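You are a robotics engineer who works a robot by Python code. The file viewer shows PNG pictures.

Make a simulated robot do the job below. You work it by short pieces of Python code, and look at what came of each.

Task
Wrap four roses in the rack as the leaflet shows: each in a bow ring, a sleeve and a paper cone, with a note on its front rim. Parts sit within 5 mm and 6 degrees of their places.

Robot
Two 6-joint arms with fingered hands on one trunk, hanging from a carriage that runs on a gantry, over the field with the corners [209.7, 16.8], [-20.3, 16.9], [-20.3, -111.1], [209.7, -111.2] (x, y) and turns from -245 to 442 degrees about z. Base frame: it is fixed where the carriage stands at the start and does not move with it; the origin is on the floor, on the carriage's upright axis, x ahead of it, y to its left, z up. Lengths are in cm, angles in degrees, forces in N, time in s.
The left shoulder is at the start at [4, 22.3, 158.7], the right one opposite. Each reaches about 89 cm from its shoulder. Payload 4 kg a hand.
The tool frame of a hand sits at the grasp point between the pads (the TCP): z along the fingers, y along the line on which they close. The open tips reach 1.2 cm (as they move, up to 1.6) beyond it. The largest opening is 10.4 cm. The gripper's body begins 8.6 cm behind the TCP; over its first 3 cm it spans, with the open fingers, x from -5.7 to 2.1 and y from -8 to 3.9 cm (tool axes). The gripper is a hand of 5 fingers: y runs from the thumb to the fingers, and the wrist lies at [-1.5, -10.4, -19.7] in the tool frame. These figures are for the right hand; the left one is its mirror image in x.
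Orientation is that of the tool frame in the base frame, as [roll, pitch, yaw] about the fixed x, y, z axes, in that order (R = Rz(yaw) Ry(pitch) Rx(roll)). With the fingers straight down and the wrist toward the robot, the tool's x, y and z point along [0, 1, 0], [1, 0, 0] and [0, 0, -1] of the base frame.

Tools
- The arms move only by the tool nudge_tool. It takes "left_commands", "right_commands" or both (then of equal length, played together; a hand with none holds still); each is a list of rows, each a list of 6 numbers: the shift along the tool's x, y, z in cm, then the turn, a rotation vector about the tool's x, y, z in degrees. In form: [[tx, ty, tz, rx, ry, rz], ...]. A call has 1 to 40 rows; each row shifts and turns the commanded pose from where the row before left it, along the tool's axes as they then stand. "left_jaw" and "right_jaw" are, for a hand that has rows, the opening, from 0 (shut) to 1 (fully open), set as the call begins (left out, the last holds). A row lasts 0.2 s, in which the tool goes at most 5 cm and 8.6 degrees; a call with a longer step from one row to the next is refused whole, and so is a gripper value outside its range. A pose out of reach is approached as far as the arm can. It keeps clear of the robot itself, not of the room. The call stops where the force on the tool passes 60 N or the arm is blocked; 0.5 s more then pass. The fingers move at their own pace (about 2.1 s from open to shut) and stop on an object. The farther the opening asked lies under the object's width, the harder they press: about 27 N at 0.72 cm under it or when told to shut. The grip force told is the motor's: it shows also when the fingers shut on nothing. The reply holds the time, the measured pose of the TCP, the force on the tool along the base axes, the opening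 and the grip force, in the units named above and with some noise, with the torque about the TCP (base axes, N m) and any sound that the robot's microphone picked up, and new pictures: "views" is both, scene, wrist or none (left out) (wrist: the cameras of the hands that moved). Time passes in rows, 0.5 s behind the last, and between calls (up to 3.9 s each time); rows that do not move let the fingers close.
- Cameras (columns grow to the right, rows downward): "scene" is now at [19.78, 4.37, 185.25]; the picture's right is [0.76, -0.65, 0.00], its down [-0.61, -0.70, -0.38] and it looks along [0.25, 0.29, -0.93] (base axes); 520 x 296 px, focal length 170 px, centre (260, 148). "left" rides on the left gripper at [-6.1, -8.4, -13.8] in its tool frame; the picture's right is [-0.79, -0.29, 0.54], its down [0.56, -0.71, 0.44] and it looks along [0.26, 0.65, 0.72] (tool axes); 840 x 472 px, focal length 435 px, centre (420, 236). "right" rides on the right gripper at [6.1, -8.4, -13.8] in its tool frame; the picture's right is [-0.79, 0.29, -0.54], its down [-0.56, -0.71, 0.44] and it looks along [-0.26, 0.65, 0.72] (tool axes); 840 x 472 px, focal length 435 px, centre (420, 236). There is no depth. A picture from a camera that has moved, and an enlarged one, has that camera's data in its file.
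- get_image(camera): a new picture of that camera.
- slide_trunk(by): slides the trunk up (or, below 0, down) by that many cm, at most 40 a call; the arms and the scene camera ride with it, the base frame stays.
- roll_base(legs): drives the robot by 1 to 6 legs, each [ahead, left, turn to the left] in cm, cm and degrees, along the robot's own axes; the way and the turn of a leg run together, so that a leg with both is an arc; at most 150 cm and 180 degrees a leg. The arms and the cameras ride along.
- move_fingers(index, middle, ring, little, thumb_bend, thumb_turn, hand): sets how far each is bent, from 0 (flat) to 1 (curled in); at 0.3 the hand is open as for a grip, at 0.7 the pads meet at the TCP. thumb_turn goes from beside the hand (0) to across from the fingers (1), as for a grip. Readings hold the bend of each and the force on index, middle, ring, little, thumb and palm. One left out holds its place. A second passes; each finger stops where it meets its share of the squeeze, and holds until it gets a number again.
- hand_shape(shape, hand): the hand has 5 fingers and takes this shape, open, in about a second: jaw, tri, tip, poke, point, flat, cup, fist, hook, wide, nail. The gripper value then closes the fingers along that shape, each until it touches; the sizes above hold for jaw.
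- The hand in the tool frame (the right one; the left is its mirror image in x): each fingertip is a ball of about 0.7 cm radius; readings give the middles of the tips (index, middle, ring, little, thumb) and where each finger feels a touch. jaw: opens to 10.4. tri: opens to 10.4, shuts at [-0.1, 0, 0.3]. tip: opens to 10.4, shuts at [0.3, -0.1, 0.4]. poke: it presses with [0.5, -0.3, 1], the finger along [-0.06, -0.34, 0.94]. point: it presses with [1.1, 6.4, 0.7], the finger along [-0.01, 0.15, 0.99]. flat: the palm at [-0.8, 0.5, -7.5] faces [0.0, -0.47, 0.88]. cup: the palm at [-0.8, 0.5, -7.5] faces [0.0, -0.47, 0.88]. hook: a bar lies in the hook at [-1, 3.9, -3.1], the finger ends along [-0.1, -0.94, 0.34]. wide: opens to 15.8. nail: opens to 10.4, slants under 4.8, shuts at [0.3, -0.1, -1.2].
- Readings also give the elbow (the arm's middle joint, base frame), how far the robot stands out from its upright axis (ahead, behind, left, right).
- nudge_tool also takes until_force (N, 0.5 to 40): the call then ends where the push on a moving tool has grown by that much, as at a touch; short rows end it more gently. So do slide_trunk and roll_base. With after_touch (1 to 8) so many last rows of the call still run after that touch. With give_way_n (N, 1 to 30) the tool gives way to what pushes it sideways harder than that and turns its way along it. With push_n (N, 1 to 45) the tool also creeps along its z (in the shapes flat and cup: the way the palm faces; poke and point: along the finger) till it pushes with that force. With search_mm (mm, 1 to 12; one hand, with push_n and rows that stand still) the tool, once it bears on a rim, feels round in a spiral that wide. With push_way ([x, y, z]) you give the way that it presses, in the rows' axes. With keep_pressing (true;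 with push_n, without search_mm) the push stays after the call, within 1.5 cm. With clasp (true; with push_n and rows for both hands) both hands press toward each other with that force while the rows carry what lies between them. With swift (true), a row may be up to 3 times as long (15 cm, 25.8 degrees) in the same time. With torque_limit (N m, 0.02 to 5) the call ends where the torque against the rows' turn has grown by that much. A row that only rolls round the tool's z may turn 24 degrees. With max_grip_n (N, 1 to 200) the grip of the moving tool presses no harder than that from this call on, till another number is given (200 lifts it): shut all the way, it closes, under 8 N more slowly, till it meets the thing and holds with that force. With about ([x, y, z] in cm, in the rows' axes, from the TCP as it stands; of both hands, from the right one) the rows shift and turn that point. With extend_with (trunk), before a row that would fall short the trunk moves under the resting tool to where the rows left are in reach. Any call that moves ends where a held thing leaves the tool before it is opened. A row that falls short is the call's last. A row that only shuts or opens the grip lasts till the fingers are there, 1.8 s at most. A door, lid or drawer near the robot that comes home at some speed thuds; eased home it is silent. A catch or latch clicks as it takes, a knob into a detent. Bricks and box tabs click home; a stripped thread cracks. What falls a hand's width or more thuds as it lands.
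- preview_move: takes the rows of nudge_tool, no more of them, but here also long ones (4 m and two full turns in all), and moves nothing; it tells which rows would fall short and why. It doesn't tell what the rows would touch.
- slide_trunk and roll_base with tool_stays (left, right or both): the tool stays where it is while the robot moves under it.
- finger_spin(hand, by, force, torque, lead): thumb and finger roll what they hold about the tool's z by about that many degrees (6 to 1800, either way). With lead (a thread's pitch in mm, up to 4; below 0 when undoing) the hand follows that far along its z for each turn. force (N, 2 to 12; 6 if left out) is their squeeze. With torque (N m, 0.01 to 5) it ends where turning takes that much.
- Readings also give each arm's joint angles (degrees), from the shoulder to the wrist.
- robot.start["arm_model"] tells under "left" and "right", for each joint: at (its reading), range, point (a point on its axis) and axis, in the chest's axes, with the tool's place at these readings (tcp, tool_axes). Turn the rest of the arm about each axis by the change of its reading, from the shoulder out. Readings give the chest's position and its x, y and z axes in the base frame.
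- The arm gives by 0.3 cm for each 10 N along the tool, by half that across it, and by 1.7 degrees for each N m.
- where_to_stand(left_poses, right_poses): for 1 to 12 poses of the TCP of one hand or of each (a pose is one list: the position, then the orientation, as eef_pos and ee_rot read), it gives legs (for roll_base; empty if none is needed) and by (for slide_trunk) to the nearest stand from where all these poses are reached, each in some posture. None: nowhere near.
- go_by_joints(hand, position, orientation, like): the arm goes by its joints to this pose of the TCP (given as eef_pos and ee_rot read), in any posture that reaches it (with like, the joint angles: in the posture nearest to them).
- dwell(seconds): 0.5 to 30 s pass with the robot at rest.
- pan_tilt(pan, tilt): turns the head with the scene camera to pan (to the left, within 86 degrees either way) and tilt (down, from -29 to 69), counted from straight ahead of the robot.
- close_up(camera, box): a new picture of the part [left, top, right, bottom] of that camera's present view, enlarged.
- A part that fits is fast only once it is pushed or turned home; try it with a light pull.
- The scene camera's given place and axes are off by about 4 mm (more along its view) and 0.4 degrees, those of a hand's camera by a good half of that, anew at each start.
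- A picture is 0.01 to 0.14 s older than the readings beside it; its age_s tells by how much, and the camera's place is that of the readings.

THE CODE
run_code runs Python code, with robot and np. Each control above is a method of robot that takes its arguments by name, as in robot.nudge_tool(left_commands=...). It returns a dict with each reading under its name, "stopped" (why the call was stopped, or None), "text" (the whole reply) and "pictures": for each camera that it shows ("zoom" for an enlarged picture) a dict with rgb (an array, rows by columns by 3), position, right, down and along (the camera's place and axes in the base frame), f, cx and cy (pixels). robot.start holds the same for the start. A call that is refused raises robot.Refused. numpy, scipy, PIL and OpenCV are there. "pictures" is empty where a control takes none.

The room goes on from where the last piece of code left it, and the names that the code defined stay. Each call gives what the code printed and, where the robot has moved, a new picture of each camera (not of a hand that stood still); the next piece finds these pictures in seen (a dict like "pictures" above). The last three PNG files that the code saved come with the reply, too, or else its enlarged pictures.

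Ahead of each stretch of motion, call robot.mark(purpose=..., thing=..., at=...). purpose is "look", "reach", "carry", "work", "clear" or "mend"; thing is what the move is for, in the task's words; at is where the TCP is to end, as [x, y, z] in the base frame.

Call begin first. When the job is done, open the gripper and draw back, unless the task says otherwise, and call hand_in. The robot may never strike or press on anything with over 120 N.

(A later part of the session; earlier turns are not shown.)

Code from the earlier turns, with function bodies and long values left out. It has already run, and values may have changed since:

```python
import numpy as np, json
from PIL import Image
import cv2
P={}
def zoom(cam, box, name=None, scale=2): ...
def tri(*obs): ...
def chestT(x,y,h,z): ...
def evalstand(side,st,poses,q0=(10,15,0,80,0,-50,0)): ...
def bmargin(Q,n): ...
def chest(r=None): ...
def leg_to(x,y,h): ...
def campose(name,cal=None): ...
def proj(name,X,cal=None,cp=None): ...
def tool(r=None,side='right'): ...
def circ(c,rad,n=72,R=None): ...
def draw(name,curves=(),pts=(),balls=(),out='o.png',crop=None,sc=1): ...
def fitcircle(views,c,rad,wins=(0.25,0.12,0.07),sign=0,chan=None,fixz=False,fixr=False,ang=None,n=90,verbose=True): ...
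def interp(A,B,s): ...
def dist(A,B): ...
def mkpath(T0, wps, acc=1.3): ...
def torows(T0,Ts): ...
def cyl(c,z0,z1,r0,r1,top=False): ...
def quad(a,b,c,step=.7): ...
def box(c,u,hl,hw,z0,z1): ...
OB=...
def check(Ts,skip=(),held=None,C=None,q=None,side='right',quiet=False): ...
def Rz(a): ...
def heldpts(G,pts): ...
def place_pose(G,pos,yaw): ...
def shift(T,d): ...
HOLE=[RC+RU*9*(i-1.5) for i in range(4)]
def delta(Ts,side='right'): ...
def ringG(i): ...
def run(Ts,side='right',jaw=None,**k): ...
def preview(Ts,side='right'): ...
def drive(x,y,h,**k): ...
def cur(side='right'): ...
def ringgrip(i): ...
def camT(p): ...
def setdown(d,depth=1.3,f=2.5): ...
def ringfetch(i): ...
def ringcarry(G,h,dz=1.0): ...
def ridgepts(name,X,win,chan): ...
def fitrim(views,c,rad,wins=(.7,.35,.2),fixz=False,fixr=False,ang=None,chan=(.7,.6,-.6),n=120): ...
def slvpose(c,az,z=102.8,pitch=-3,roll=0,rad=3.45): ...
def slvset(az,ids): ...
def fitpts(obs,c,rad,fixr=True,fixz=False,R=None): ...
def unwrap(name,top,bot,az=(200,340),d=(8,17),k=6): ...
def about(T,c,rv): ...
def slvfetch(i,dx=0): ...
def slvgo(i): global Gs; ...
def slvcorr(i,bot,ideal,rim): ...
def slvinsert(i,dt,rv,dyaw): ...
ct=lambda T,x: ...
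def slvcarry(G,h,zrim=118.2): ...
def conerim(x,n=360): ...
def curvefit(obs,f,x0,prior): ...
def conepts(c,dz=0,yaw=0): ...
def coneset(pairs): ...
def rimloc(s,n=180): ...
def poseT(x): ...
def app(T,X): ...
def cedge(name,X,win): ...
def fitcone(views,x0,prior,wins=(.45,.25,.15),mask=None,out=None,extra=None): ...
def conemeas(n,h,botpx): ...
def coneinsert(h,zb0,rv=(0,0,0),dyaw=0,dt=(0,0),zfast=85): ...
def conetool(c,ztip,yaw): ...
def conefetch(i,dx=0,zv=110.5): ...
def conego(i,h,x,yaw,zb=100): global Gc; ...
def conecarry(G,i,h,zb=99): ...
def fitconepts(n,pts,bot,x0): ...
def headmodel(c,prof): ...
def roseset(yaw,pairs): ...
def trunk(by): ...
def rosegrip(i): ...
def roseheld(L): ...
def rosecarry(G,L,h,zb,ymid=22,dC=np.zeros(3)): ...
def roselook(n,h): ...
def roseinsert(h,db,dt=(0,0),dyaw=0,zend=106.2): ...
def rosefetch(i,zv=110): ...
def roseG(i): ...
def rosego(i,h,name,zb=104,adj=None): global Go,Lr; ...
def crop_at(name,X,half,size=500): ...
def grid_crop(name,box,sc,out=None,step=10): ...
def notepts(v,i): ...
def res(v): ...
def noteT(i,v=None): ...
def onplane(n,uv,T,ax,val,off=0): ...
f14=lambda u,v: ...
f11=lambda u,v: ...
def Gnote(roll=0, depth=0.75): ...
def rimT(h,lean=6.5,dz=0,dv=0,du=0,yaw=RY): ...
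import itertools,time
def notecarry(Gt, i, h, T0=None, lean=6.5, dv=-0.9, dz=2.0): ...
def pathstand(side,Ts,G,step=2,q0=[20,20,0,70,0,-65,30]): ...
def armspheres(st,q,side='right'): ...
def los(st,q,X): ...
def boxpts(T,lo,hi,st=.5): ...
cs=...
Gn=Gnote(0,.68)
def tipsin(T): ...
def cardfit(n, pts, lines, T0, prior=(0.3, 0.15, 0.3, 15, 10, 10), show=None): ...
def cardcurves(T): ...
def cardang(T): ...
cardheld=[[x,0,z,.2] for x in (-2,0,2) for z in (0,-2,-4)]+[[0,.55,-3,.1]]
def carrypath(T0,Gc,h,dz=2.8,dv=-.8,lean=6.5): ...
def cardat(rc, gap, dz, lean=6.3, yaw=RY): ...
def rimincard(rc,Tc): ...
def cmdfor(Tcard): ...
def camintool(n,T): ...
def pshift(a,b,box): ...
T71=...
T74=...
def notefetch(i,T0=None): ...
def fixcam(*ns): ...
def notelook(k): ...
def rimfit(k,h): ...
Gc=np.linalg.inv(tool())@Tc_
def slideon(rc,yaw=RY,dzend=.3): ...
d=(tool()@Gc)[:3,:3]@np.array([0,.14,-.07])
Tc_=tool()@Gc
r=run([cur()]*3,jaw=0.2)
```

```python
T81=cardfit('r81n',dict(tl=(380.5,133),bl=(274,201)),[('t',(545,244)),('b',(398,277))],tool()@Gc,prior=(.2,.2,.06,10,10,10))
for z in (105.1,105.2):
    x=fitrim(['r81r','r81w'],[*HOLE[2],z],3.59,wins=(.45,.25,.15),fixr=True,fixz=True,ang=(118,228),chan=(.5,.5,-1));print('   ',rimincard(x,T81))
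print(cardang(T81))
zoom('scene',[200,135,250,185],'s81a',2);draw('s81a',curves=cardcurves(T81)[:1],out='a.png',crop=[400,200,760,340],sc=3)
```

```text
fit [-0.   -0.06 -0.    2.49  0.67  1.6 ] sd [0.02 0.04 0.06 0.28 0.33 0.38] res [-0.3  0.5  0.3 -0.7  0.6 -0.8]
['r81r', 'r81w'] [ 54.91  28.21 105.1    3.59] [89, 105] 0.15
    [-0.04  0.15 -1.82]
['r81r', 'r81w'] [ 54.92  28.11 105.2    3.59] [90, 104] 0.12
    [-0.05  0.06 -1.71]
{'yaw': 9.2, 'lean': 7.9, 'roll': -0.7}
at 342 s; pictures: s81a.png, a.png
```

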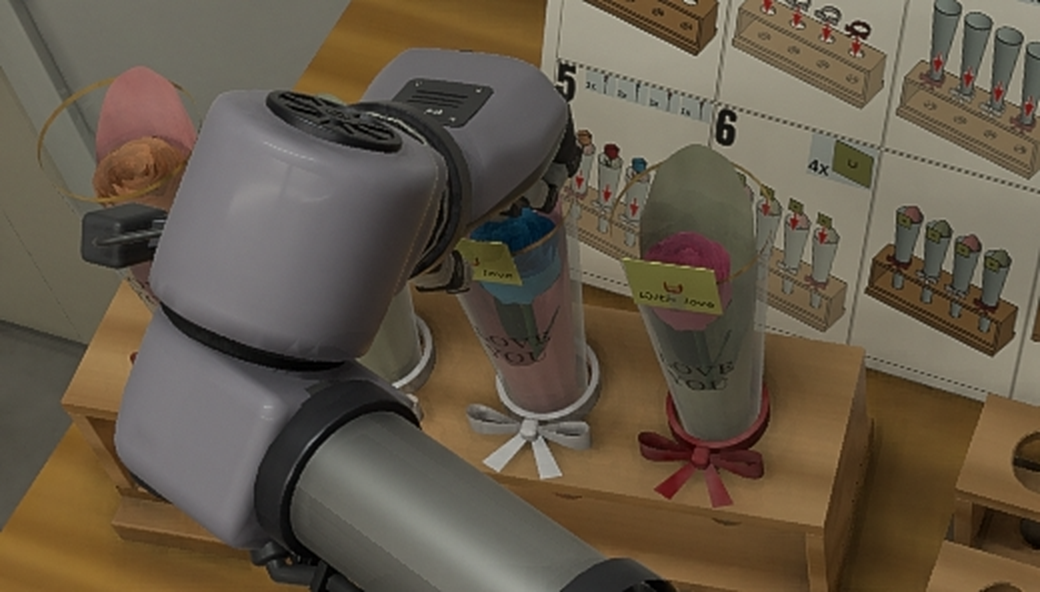

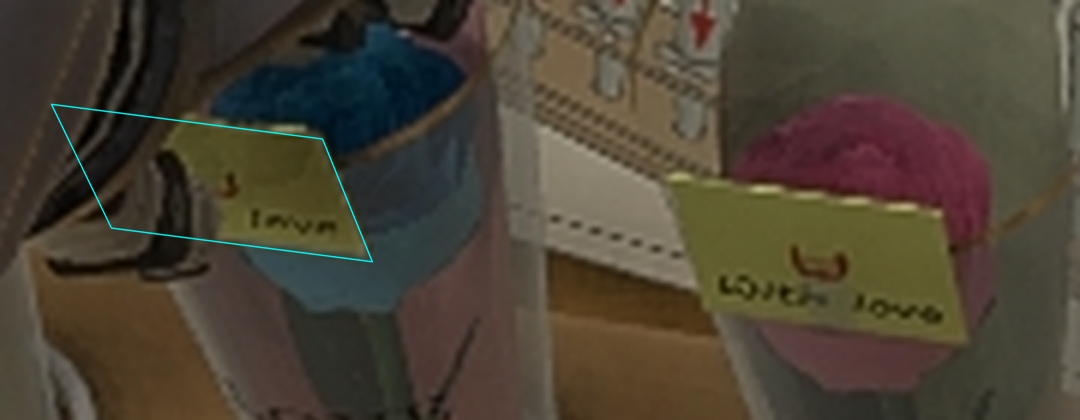

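```python
XA,_=tri(('s62a',842,105),('s62l',565,397));XF,_=tri(('s62a',735,125),('s62l',338,272));print(XA,XF)
for X,nm in ((XA,'above'),(XF,'final')):
    L=[]
    for n in P:
        try:
            o,R=campose(n);d=(X-o)@R[:,2];uv=proj(n,[X])[0];h,w=P[n]['rgb'].shape[:2]
            if d>0 and 20<uv[0]<w-20 and 20<uv[1]<h-20: L.append((round(P[n]['f']/d,1),n))
        except Exception as ex: pass
    L=sorted(L,reverse=True)[:12];print(nm,L)
    ims=[crop_at(n,X,5,330) for _,n in L]
    Image.fromarray(np.vstack([np.hstack(ims[i:i+4]) for i in (0,4,8)])).save(nm+'.png')
```

```text
[81.34 43.8  82.24] [71.71 44.43 85.25]
above [(np.float64(42.7), 'r77f'), (np.float64(27.8), 'r17a'), (np.float64(25.4), 's62l'), (np.float64(23.5), 'r24a'), (np.float64(23.5), 'r23a'), (np.float64(23.3), 'r19a'), (np.float64(22.7), 'r72n'), (np.float64(22.6), 'r69n'), (np.float64(22.6), 'r68n'), (np.float64(22.4), 'r67n'), (np.float64(22.3), 'r71n'), (np.float64(22.3), 'r70n')]
final [(np.float64(25.6), 'r19a'), (np.float64(25.5), 's75a'), (np.float64(25.5), 's62l'), (np.float64(23.9), 'r72n'), (np.float64(23.9), 'r69n'), (np.float64(23.9), 'r68n'), (np.float64(23.8), 'r71n'), (np.float64(23.8), 'r70n'), (np.float64(23.8), 'r67n'), (np.float64(23.7), 'r66n'), (np.float64(23.6), 'r74n'), (np.float64(23.6), 'r73n')]
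at 342 s; pictures: above.png, final.png
```

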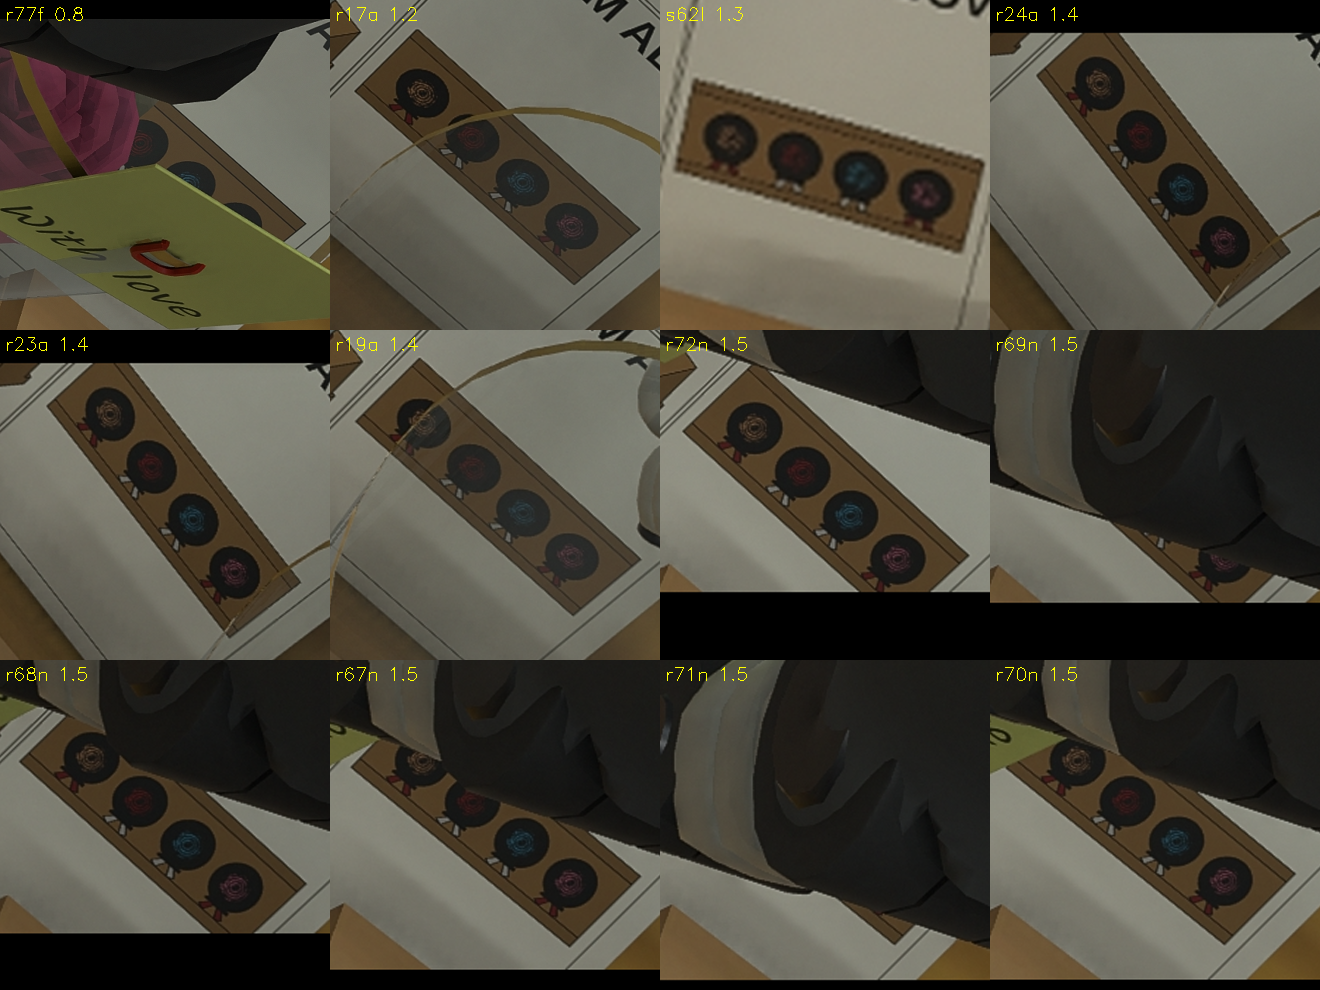

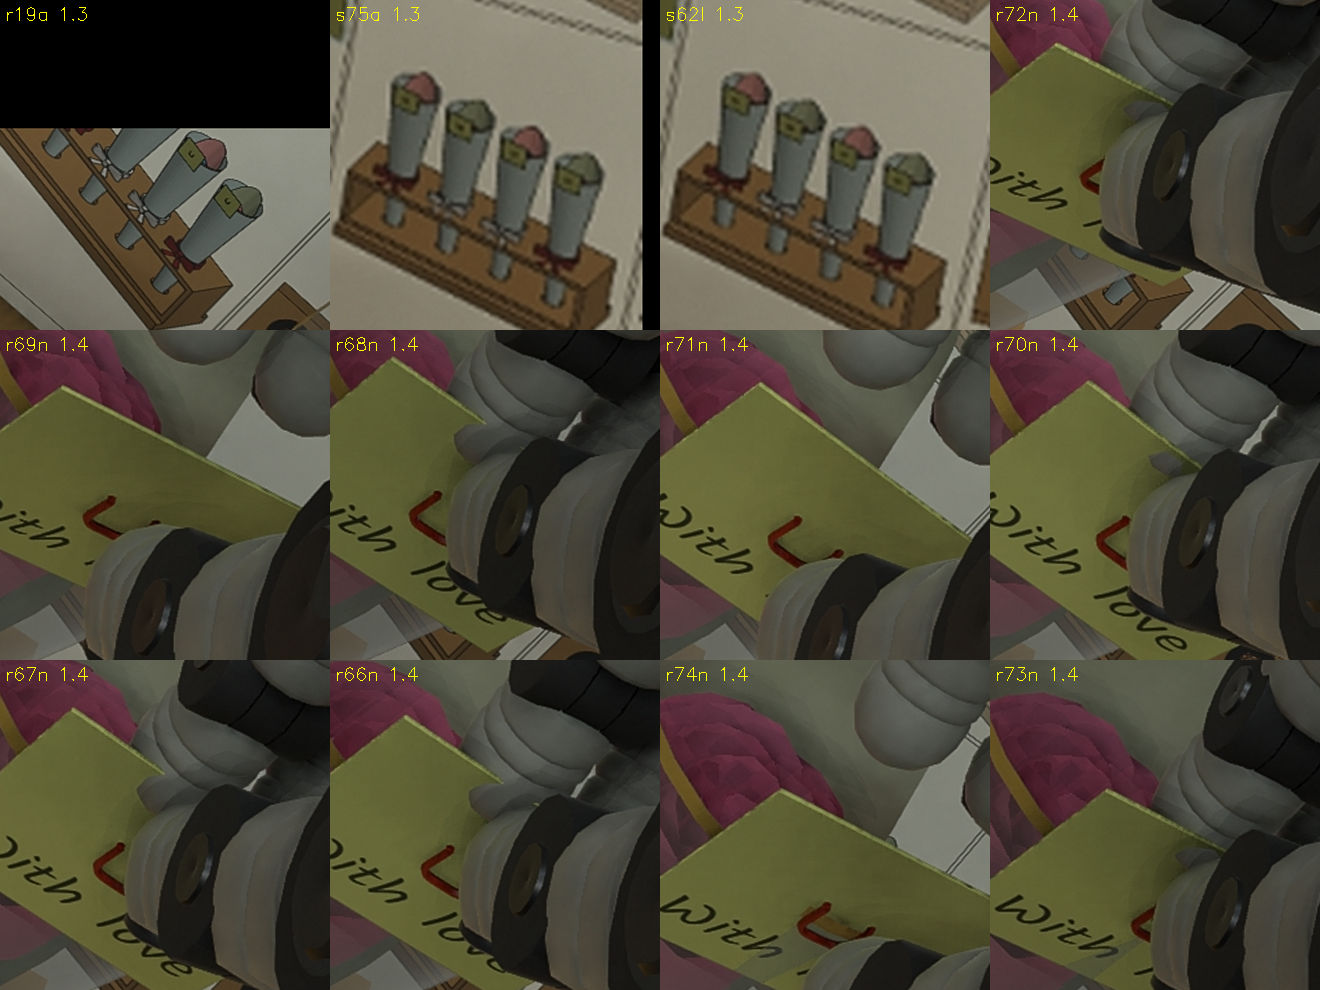

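```python
X6,_=tri(('s62a',638,113),('s62l',194,148));XT,_=tri(('s62a',352,42),('s62b',0,0)) if False else (None,None)
X5,_=tri(('s62a',422,190),('s62b',628,118));print(X6,X5,XA,XF)
Xq,_=tri(('s62a',548,145),('s62b',786,163));print(Xq)
PL=np.array([X6,X5,XA,XF,Xq]);c0=PL.mean(0);nrm=np.linalg.svd(PL-c0)[2][2];nrm*=-np.sign(nrm[1]);print(nrm,(PL-c0)@nrm)
eu=np.cross([0,0,1],nrm);eu/=np.linalg.norm(eu);ev=np.cross(nrm,eu);print(eu,ev)
def rect(n,X,hw,hh,pxcm):
    u,v=np.meshgrid(np.arange(-hw,hw,1/pxcm),np.arange(hh,-hh,-1/pxcm));W=X+u[...,None]*eu+v[...,None]*ev;uv=proj(n,W)-.5
    im=cv2.remap(P[n]['rgb'],uv[...,0].astype(np.float32),uv[...,1].astype(np.float32),cv2.INTER_CUBIC);im=np.clip(im*1.5,0,255).astype(np.uint8);cv2.putText(im,n,(5,20),0,.6,(255,255,0),1);return im
X=X6-eu*3.0-ev*3.2;L=[]
for n in P:
    try:
        o,R=campose(n);d=(X-o)@R[:,2];uv=proj(n,[X])[0];h,w=P[n]['rgb'].shape[:2]
        if d>0 and 20<uv[0]<w-20 and 20<uv[1]<h-20: L.append((round(P[n]['f']/d,1),n))
    except Exception as ex: pass
L=sorted(L,reverse=True)[:24];print(L)
ims=[rect(n,X+ev*1+eu*.5,5,4.5,22) for _,n in L]
Image.fromarray(np.vstack([np.hstack(ims[i:i+6]) for i in (0,6,12,18)])).save('a.png')
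```

```text
[64.75 47.69 86.98] [47.   48.12 87.31] [81.34 43.8  82.24] [71.71 44.43 85.25]
[57.15 47.45 87.67]
[-0.02374507 -0.809522    0.58660915] [-0.49599887 -0.22903734 -0.52141637  0.96294334  0.28350925]
[ 0.99957009 -0.0293196   0.        ] [0.01719915 0.58635696 0.80987017]
[(np.float64(32.8), 'r81w'), (np.float64(32.8), 'r80w'), (np.float64(32.7), 'r79w'), (np.float64(32.6), 'r78w'), (np.float64(31.3), 'r77w'), (np.float64(24.7), 's75a'), (np.float64(24.7), 's62l'), (np.float64(23.8), 'r71n'), (np.float64(23.8), 'r70n'), (np.float64(23.8), 'r67n'), (np.float64(23.7), 'r72n'), (np.float64(23.7), 'r69n'), (np.float64(23.7), 'r68n'), (np.float64(23.6), 'r66n'), (np.float64(22.7), 'r65n'), (np.float64(22.5), 'r81n'), (np.float64(22.5), 'r80n'), (np.float64(22.4), 'r79n'), (np.float64(22.3), 'r78n'), (np.float64(21.4), 'r77n'), (np.float64(21.0), 'r36a'), (np.float64(20.2), 'r61b'), (np.float64(20.0), 'r32a'), (np.float64(18.9), 's37a')]
at 342 s; pictures: a.png
```

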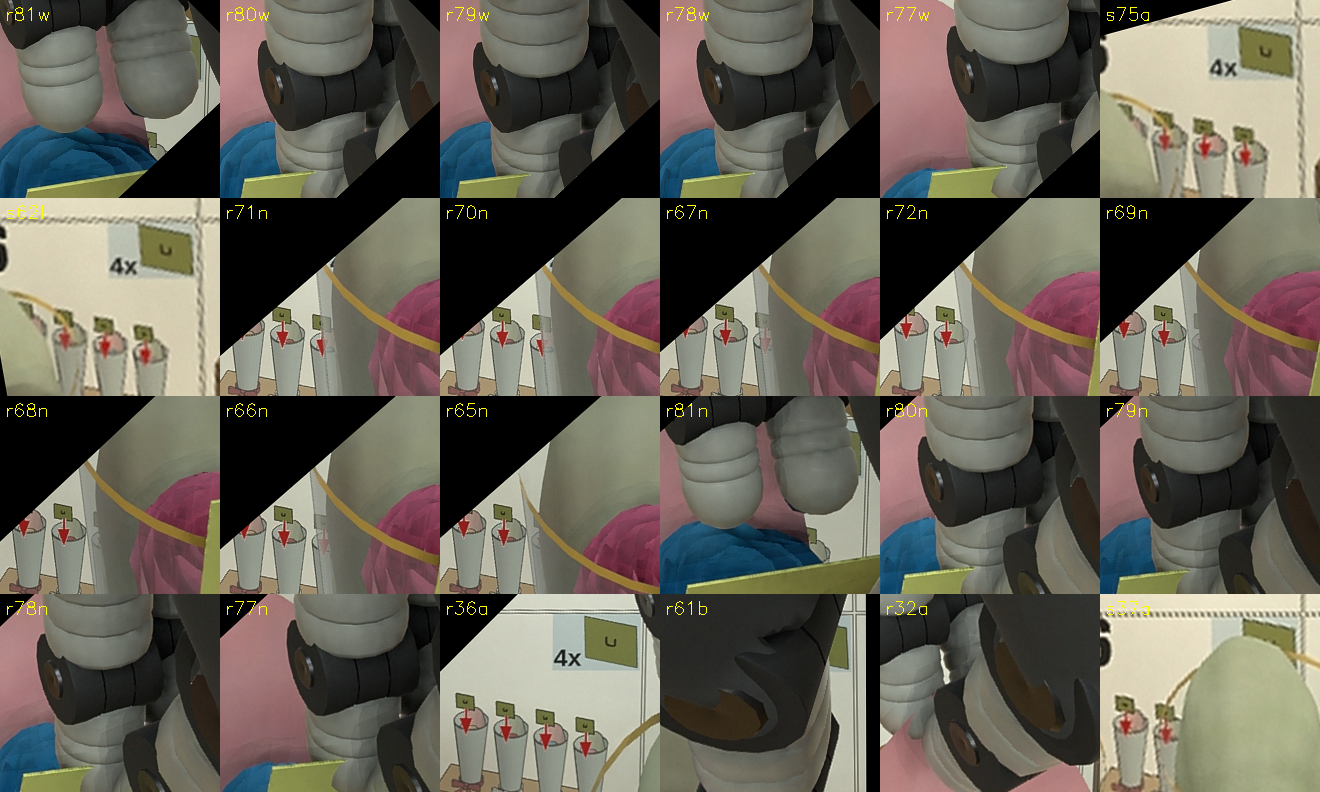

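```python
im=rect('r36a',X+ev*1+eu*.5,5,4.7,120)
for x in range(60,1200,60): cv2.line(im,(x,0),(x,1128),(0,160,255),1)
Image.fromarray(im).save('a.png')
Image.fromarray(np.vstack([rect(n,XA+eu*.4,4.6,1.5,130) for n in ('r70n','r72n','r24a')])).save('b.png')
```

```text
at 342 s; pictures: a.png, b.png
```

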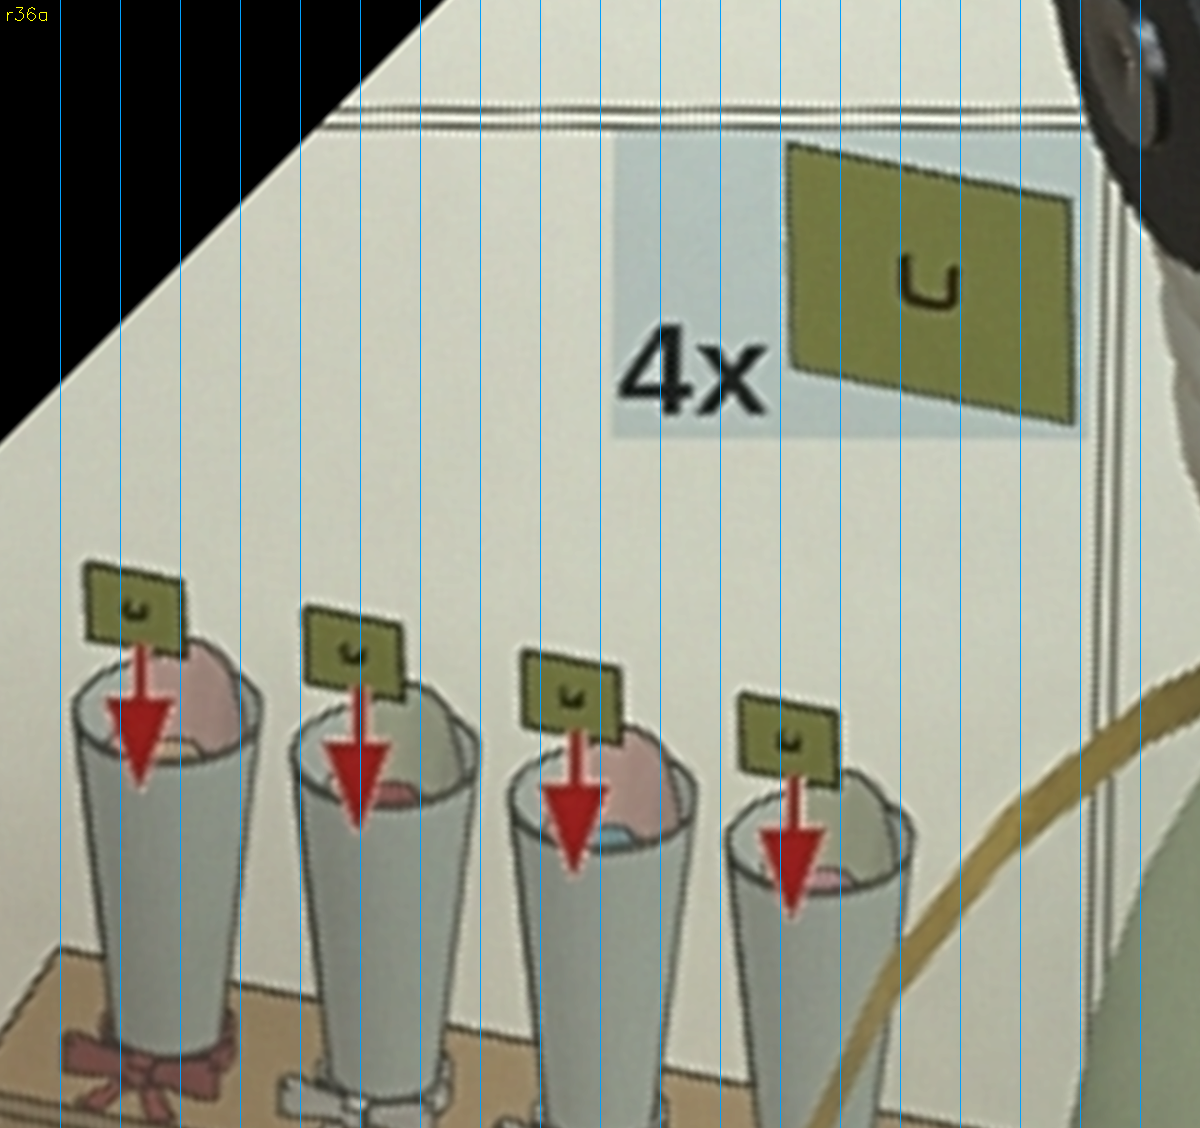

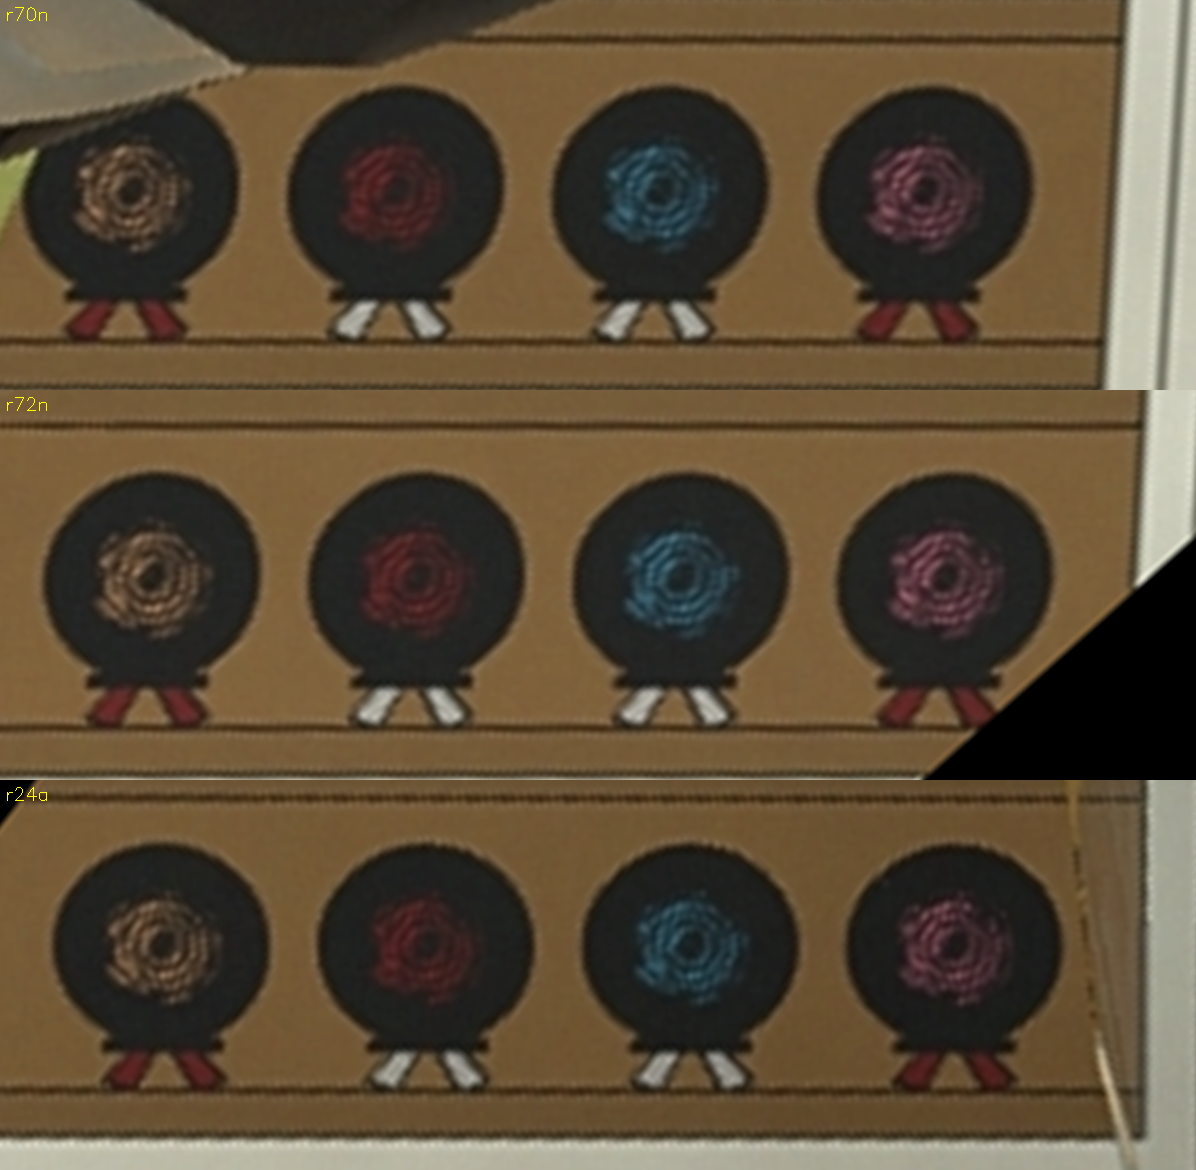

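```python
OB['hn2']=boxpts(T81,[-2,0,-4],[2,.05,0])
G=np.array(list(itertools.product(range(76,108,2),range(-44,-15,2),range(135,181,5),[150])),float);print(len(G))
for i in (0,3):
    M=pathstand('right',notecarry(Gn,i,1),G,3);o=np.argsort(-M)[:5];print(i,[(round(M[k],1),G[k].astype(int).tolist()) for k in o])
for st in ([100,-32,155,150],[97,-32,155,150],[94,-32,155,150],[90,-32,155,150],[86,-33,155,150],[82,-33,155,150]):
    print(st,[round(evalstand('right',st,[T@Gn],q0=[20,20,0,70,0,-65,30])[0]) for T in (rimT(1),rimT(0),noteT(0),noteT(3))])
```

```text
2400
0 [(np.float64(6.1), [90, -38, 140, 150]), (np.float64(4.5), [90, -36, 140, 150]), (np.float64(4.4), [88, -40, 140, 150]), (np.float64(4.4), [94, -34, 145, 150]), (np.float64(3.8), [98, -30, 150, 150])]
3 [(np.float64(5.8), [98, -30, 150, 150]), (np.float64(5.0), [100, -30, 155, 150]), (np.float64(4.7), [96, -30, 150, 150]), (np.float64(4.6), [100, -28, 155, 150]), (np.float64(4.2), [100, -26, 155, 150])]
[100, -32, 155, 150] [-6, -37, 15, 10]
[97, -32, 155, 150] [15, -34, 12, 6]
[94, -32, 155, 150] [16, -32, 10, 2]
[90, -32, 155, 150] [17, 7, 8, -16]
[86, -33, 155, 150] [19, 16, -2, -58]
[82, -33, 155, 150] [21, 17, -17, -81]
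at 342 s; pictures: none, as the robot has not moved
```

```python
def carrypath(T0,Gc,h,dz=2.8,dv=-.6,lean=5.8,via=(111,21,96.5)):
    up=shift(T0,[0,0,3.4]);B=rimT(h,lean,dz=dz,dv=dv)@np.linalg.inv(Gc)
    w2=interp(up,B,.15);w2[:3,3]=via
    w3=interp(up,B,.9);w3[:3,3]=B[:3,3]+[9,-3,3]
    return mkpath(T0,[(up,.8,1.0),(w2,3.5,7),(w3,4.4,6),(B,2,0)])
for st in ([97,-32,155,150],[96,-33,150,150],[95,-35,147,150]):
  for via in ((111,10,96.5),(111,18,94),(105,21,93),(100,20,92)):
    Ts=carrypath(noteT(0)@Gn,np.linalg.inv(Gn),1,via=via);_,q=evalstand('right',st,[Ts[-1]],q0=[20,20,0,70,0,-65,30]);print(st,via,end=' ')
    e,m,Q=check(Ts[::-1],C=chestT(*st),q=q[0],skip=['note0','plate0'],held=heldpts(np.linalg.inv(Gn),cardheld));print('    min',np.round(Q.min(0)),'max',np.round(Q.max(0)))
```

```text
[97, -32, 155, 150] (111, 10, 96.5) rows 26 ikerr 0.89 margin 0 maxstep 10.0 qend [-55.0, 17.0, 0.0, 81.0, -63.0, -34.0, 137.0] near [((0.7, 0, 5), ('held', 'rs1'))]
    min [-66. -10.   0.  44. -63. -85.  53.] max [ 44.  21.   0. 126. -34. -34. 137.]
[97, -32, 155, 150] (111, 18, 94) rows 26 ikerr 0.01 margin 3 maxstep 10.0 qend [-55.0, 17.0, 0.0, 81.0, -63.0, -34.0, 137.0] near [((0.7, 0, 5), ('held', 'rs1'))]
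    min [-63. -10.   0.  44. -63. -85.  54.] max [ 44.  33.   0. 120. -25. -34. 137.]
[97, -32, 155, 150] (105, 21, 93) rows 26 ikerr 0.01 margin 7 maxstep 8.0 qend [-55.0, 17.0, 0.0, 81.0, -63.0, -34.0, 137.0] near [((0.7, 0, 5), ('held', 'rs1'))]
    min [-59. -10.   0.  44. -63. -85.  55.] max [ 44.  30.   0. 114. -23. -34. 137.]
[97, -32, 155, 150] (100, 20, 92) rows 26 ikerr 0.01 margin 8 maxstep 8.0 qend [-55.0, 17.0, 0.0, 81.0, -63.0, -34.0, 137.0] near [((0.7, 0, 5), ('held', 'rs1'))]
    min [-58. -10.   0.  44. -63. -84.  56.] max [ 44.  23.   0. 110. -27. -34. 137.]
[96, -33, 150, 150] (111, 10, 96.5) rows 26 ikerr 0.0 margin 2 maxstep 10.0 qend [-52.0, 20.0, 0.0, 81.0, -60.0, -32.0, 131.0] near [((0.7, 0, 5), ('held', 'rs1'))]
    min [-64. -14.   0.  37. -60. -82.  49.] max [ 48.  24.   0. 125. -32. -32. 131.]
[96, -33, 150, 150] (111, 18, 94) rows 26 ikerr 0.01 margin 8 maxstep 10.0 qend [-52.0, 20.0, 0.0, 81.0, -60.0, -32.0, 131.0] near [((0.7, 0, 5), ('held', 'rs1'))]
    min [-58. -13.   0.  37. -60. -81.  51.] max [ 48.  35.   0. 118. -24. -32. 131.]
[96, -33, 150, 150] (105, 21, 93) rows 26 ikerr 0.0 margin 10 maxstep 9.0 qend [-52.0, 20.0, 0.0, 81.0, -60.0, -32.0, 131.0] near [((0.7, 0, 5), ('held', 'rs1'))]
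    min [-56. -13.   0.  37. -60. -81.  52.] max [ 48.  30.   0. 112. -22. -32. 131.]
[96, -33, 150, 150] (100, 20, 92) rows 26 ikerr 0.0 margin 10 maxstep 9.0 qend [-52.0, 20.0, 0.0, 81.0, -60.0, -32.0, 131.0] near [((0.7, 0, 5), ('held', 'rs1'))]
    min [-56. -13.   0.  37. -60. -81.  53.] max [ 48.  23.   0. 108. -26. -32. 131.]
[95, -35, 147, 150] (111, 10, 96.5) rows 26 ikerr 0.01 margin 5 maxstep 11.0 qend [-49.0, 22.0, 0.0, 80.0, -57.0, -30.0, 127.0] near [((0.7, 0, 5), ('held', 'rs1'))]
    min [-61. -14.   0.  31. -57. -80.  47.] max [ 51.  29.   0. 123. -28. -30. 127.]
[95, -35, 147, 150] (111, 18, 94) rows 26 ikerr 0.01 margin 9 maxstep 10.0 qend [-49.0, 22.0, 0.0, 80.0, -57.0, -30.0, 127.0] near [((0.7, 0, 5), ('held', 'rs1'))]
    min [-55. -14.   0.  31. -57. -80.  49.] max [ 51.  38.   0. 116. -21. -30. 127.]
[95, -35, 147, 150] (105, 21, 93) rows 26 ikerr 0.01 margin 9 maxstep 10.0 qend [-49.0, 22.0, 0.0, 80.0, -57.0, -30.0, 127.0] near [((0.7, 0, 5), ('held', 'rs1'))]
    min [-53. -14.   0.  31. -57. -79.  50.] max [ 51.  32.   0. 109. -19. -30. 127.]
[95, -35, 147, 150] (100, 20, 92) rows 26 ikerr 0.01 margin 9 maxstep 10.0 qend [-49.0, 22.0, 0.0, 80.0, -57.0, -30.0, 127.0] near [((0.7, 0, 5), ('held', 'rs1'))]
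    min [-53. -14.   0.  31. -57. -79.  51.] max [ 51.  25.   0. 106. -23. -30. 127.]
at 342 s; pictures: none, as the robot has not moved
```

```python
Ts=notefetch(3);e,m,Q=check(Ts,skip=['note3','plate3']);preview(Ts);assert e<.05 and m>8
robot.mark(purpose='reach',thing='note',at=list(np.round(Ts[-1][:3,3],1)))
r=run(Ts);print(tipsin(noteT(3)))
zoom('right',[290,250,490,440],'r82n',1);fixcam('r82n');draw('r82n',curves=cs,out='a.png',crop=[180,100,600,380],sc=2.5)
zoom('scene',[205,145,255,180],'s82a',2);draw('s82a',curves=[cardcurves(cardat([*HOLE[h],105.2],.1,0,5.8))[0] for h in (2,3)],out='b.png')
```

```text
rows 24 ikerr 0.01 margin 15 maxstep 12.0 qend [-30.0, 31.0, 0.0, 66.0, -28.0, -30.0, 107.0] near []
every row is in reach
right fingertips at the last pose, as now bent (base frame): [[114.4, 33.3, 82.5], [116.1, 33.2, 82.5], [117.7, 30.4, 88.3], [119.3, 30.1, 89.0], [115.1, 29.7, 82.5]]
t 347.6 stop None pos [115.19, 31.37, 83.03] rot [176.7, -0.1, 179.6] F [0.7, 0.3, 0.1] w 2.19 g 0.0 ff [0.1, 0.1, 0.0, 0.0, 0.0, 0.1] chest [106.17, -31.98, 149.95] 155.09
   err [0.15 0.11 0.33] [0.  0.1 0.1]
[[-0.74, 2.05, -0.37], [0.91, 1.94, -0.28], [-0.03, -1.58, -0.12]]
at 348 s; pictures: scene, right, a.png, s82a.png, b.png
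```

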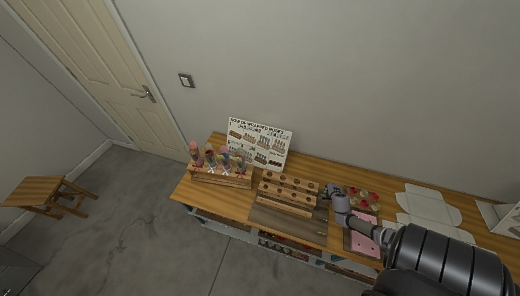

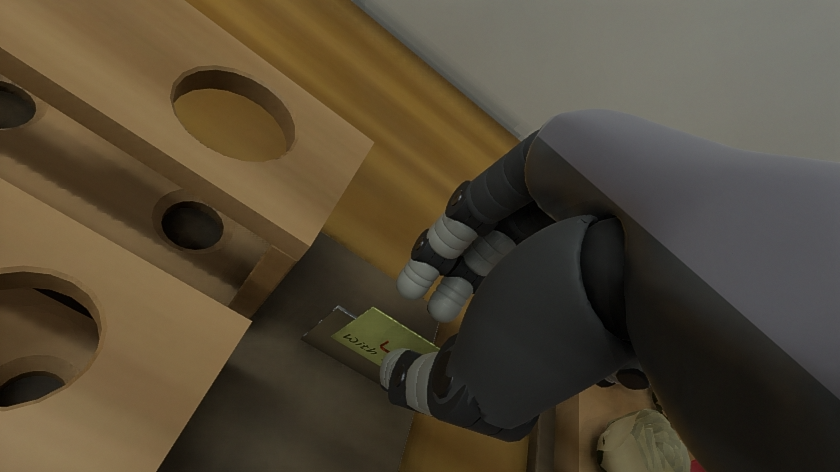

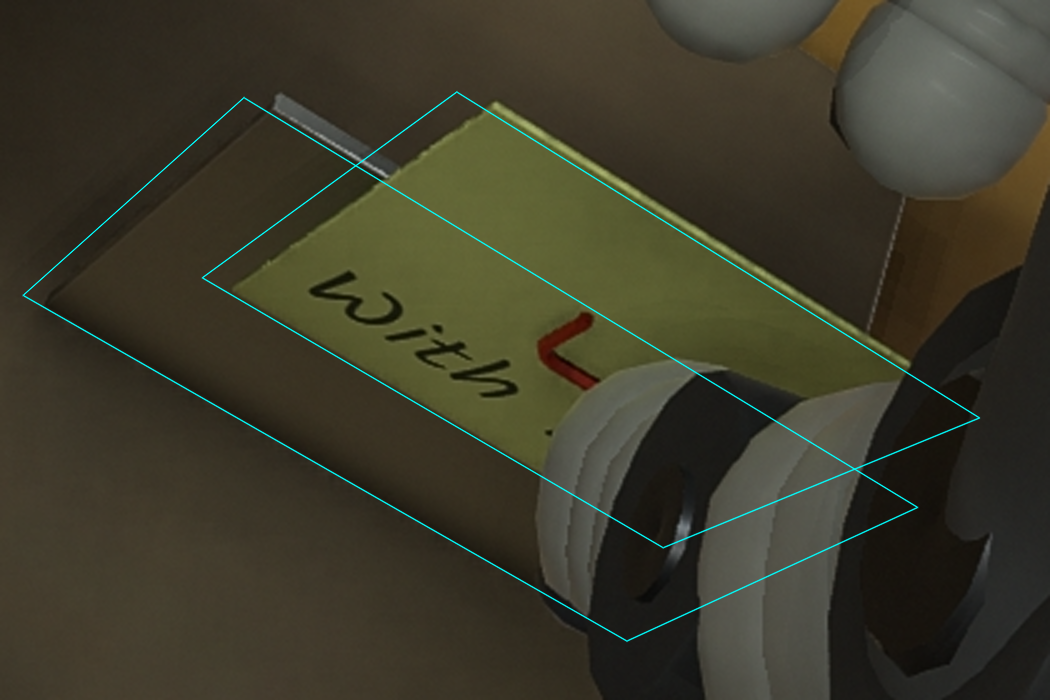

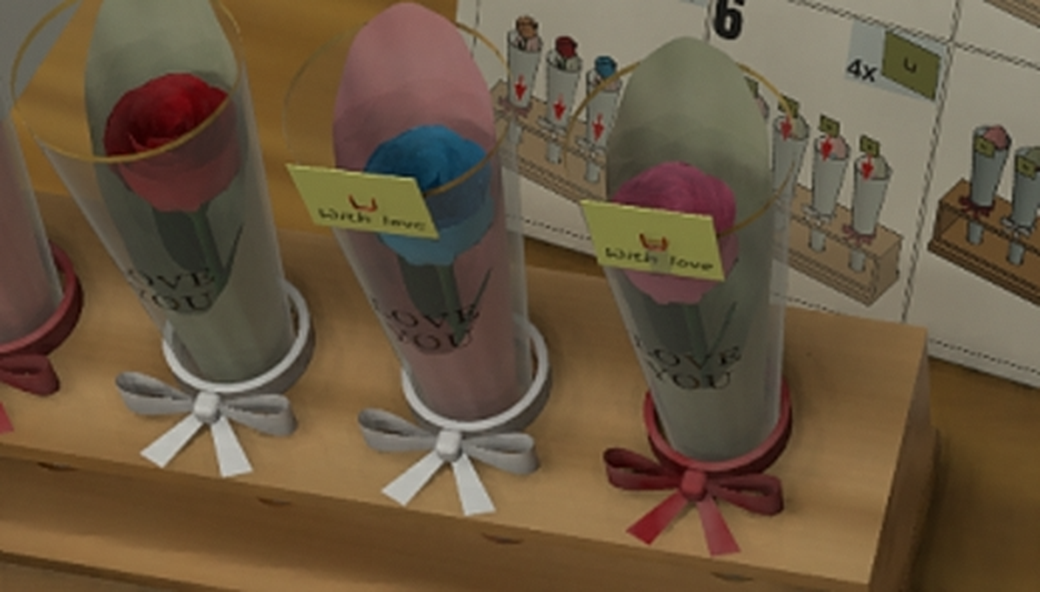

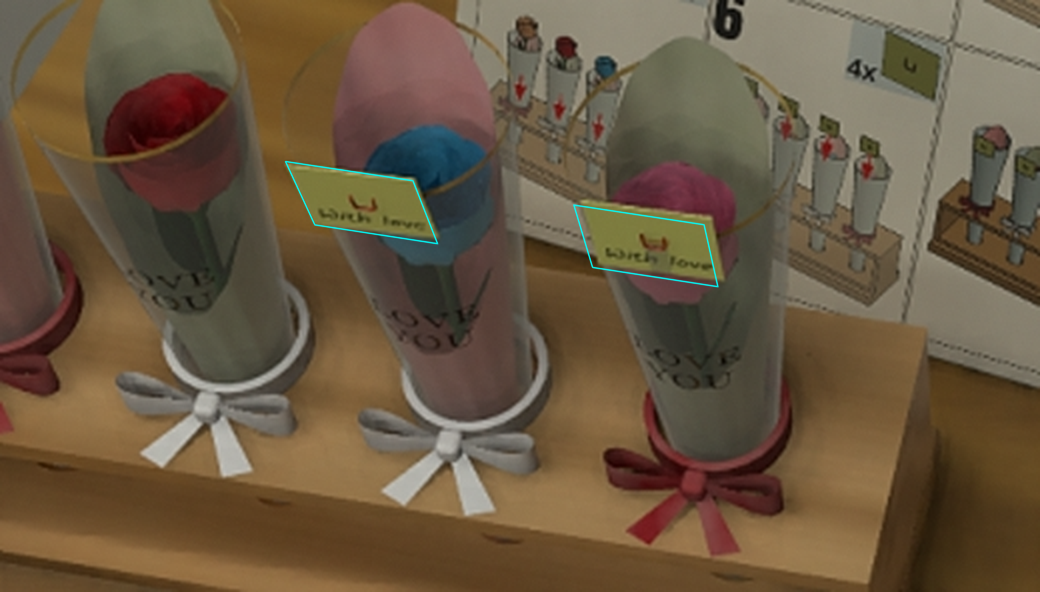

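```python
T1=shift(cur(),[.06,-.2,-.28])
r=run([T1]*9,jaw=0,max_grip_n=2.5);print(r['right_fingertips'],r['right_touch'],r['right_bend']);print(tipsin(noteT(3)))
zoom('right',[290,250,490,440],'r83n',1);fixcam('r83n');grid_crop('r83n',[240,100,520,350],4,'b.png');
```

```text
t 349.5 stop None pos [115.08, 31.24, 82.52] rot [176.6, -0.1, 179.6] F [0.2, -0.3, 0.1] w 0.0 g 2.2 ff [1.7, 1.2, 0.2, 0.0, 2.7, 0.0] chest [106.17, -31.99, 149.94] 155.09
   err [-0.02  0.18  0.1 ] [0.1 0.1 0.1]
[[0.65, 0.53, 0.44], [-0.99, 0.44, 0.4], [-2.54, -0.62, -5.87], [-4.17, -1.1, -6.48], [-0.04, -0.82, 0.3]] [[0.58, -0.17, 0.46], [-1.04, -0.1, 0.45], None, None, [-0.08, -0.16, 0.32]] [0.7, 0.71, 0.98, 0.99, 0.7, 1.0]
[[-0.79, 0.62, -0.88], [0.85, 0.54, -0.85], [-0.1, -0.73, -0.75]]
at 350 s; pictures: scene, right, r83n.png, b.png
```

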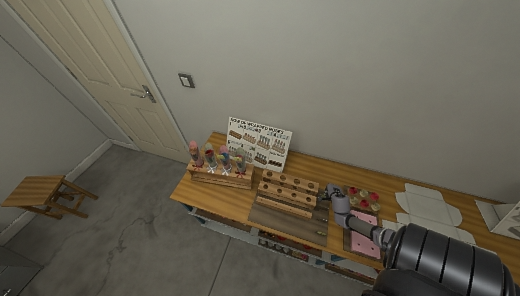

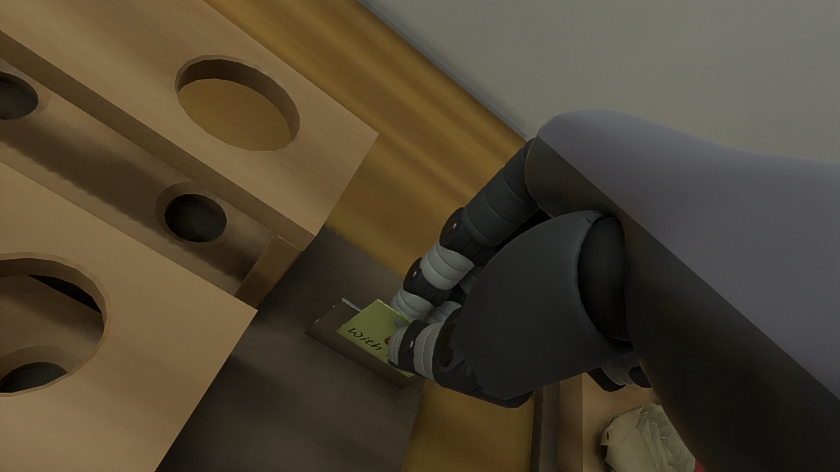

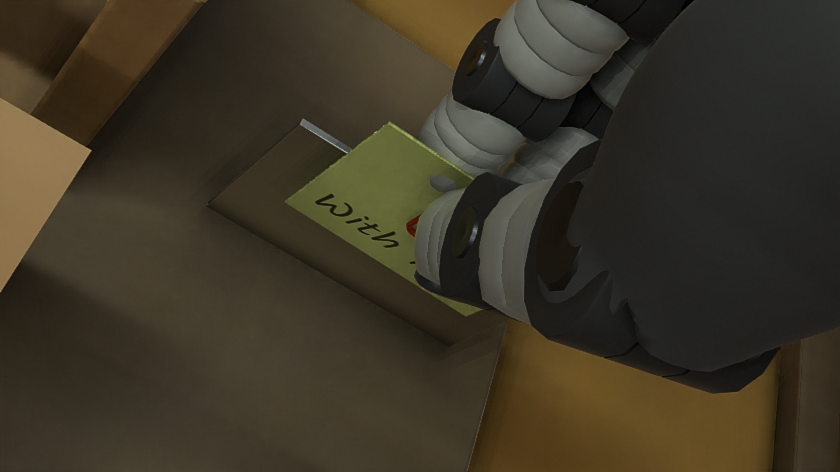

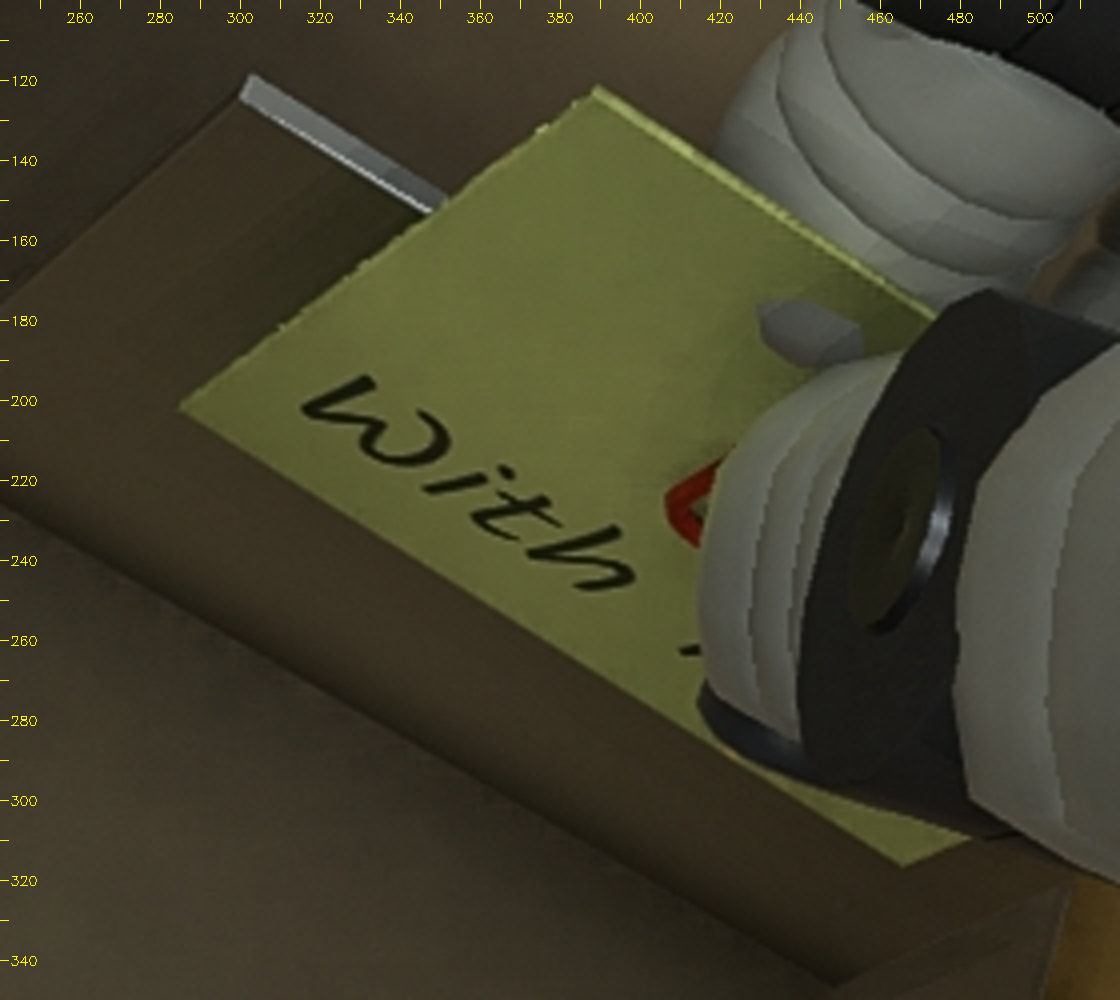

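```python
Tb=cardfit('r83n',dict(tl=(388.5,124),bl=(284.5,202),br=(466,316.5)),[('t',(471,180.5)),('r',(482,310))],noteT(3),prior=(.3,.3,.15,15,10,10))
Gc=np.linalg.inv(tool())@Tb;print(cardang(Tb),np.round(Gc[:3,3],2))
SB=[96,-33,150,150]
def rollcarry(SBx,h,via):
    B=rimT(h,5.8,dz=2.8,dv=-.6)@np.linalg.inv(Gc);Bo=shift(B,[2,-4.5,1.2])
    pre=chest()@np.linalg.inv(chestT(*SBx[:3],chest()[2,3]))@Bo;print('pre',np.round(pre[:3,3],1))
    T0=cur();up=shift(T0,[0,0,3.4]);w2=interp(up,pre,.15);w2[:3,3]=via
    return mkpath(T0,[(up,.8,1.0),(w2,3.5,9),(pre,4.4,0)]),B
Ts,B=rollcarry(SB,1,(111,24,97));e,m,Q=check(Ts,skip=['note3','plate3'],held=heldpts(Gc,cardheld));preview(Ts);print(leg_to(*SB[:3]))
```

```text
fit [ 0.05 -0.06 -0.08  0.44 -0.67 -2.1 ] sd [0.03 0.05 0.09 0.33 0.25 0.35] res [-0.2  0.5 -0.1 -0.3  0.1  0.2  0.6  0.1]
{'yaw': -2.6, 'lean': 3.7, 'roll': 0.5} [-0.18 -0.16 -0.37]
pre [ 54.1  14.8 110.7]
rows 23 ikerr 0.01 margin 7 maxstep 10.0 qend [38.0, -16.0, 0.0, 56.0, -50.0, -74.0, 64.0] near []
right hand would fall short: row 19, 20, 21, 22, 23 (row 19: the arm would meet the robot's body; short by 4.1 cm and 1.0 degrees; another posture of the arm reaches the last pose; with extend_with the robot looks for a place from which the rows are in reach)
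right fingertips at the last pose, as no
[8.56, 5.59, -5.09]
at 350 s; pictures: scene
```

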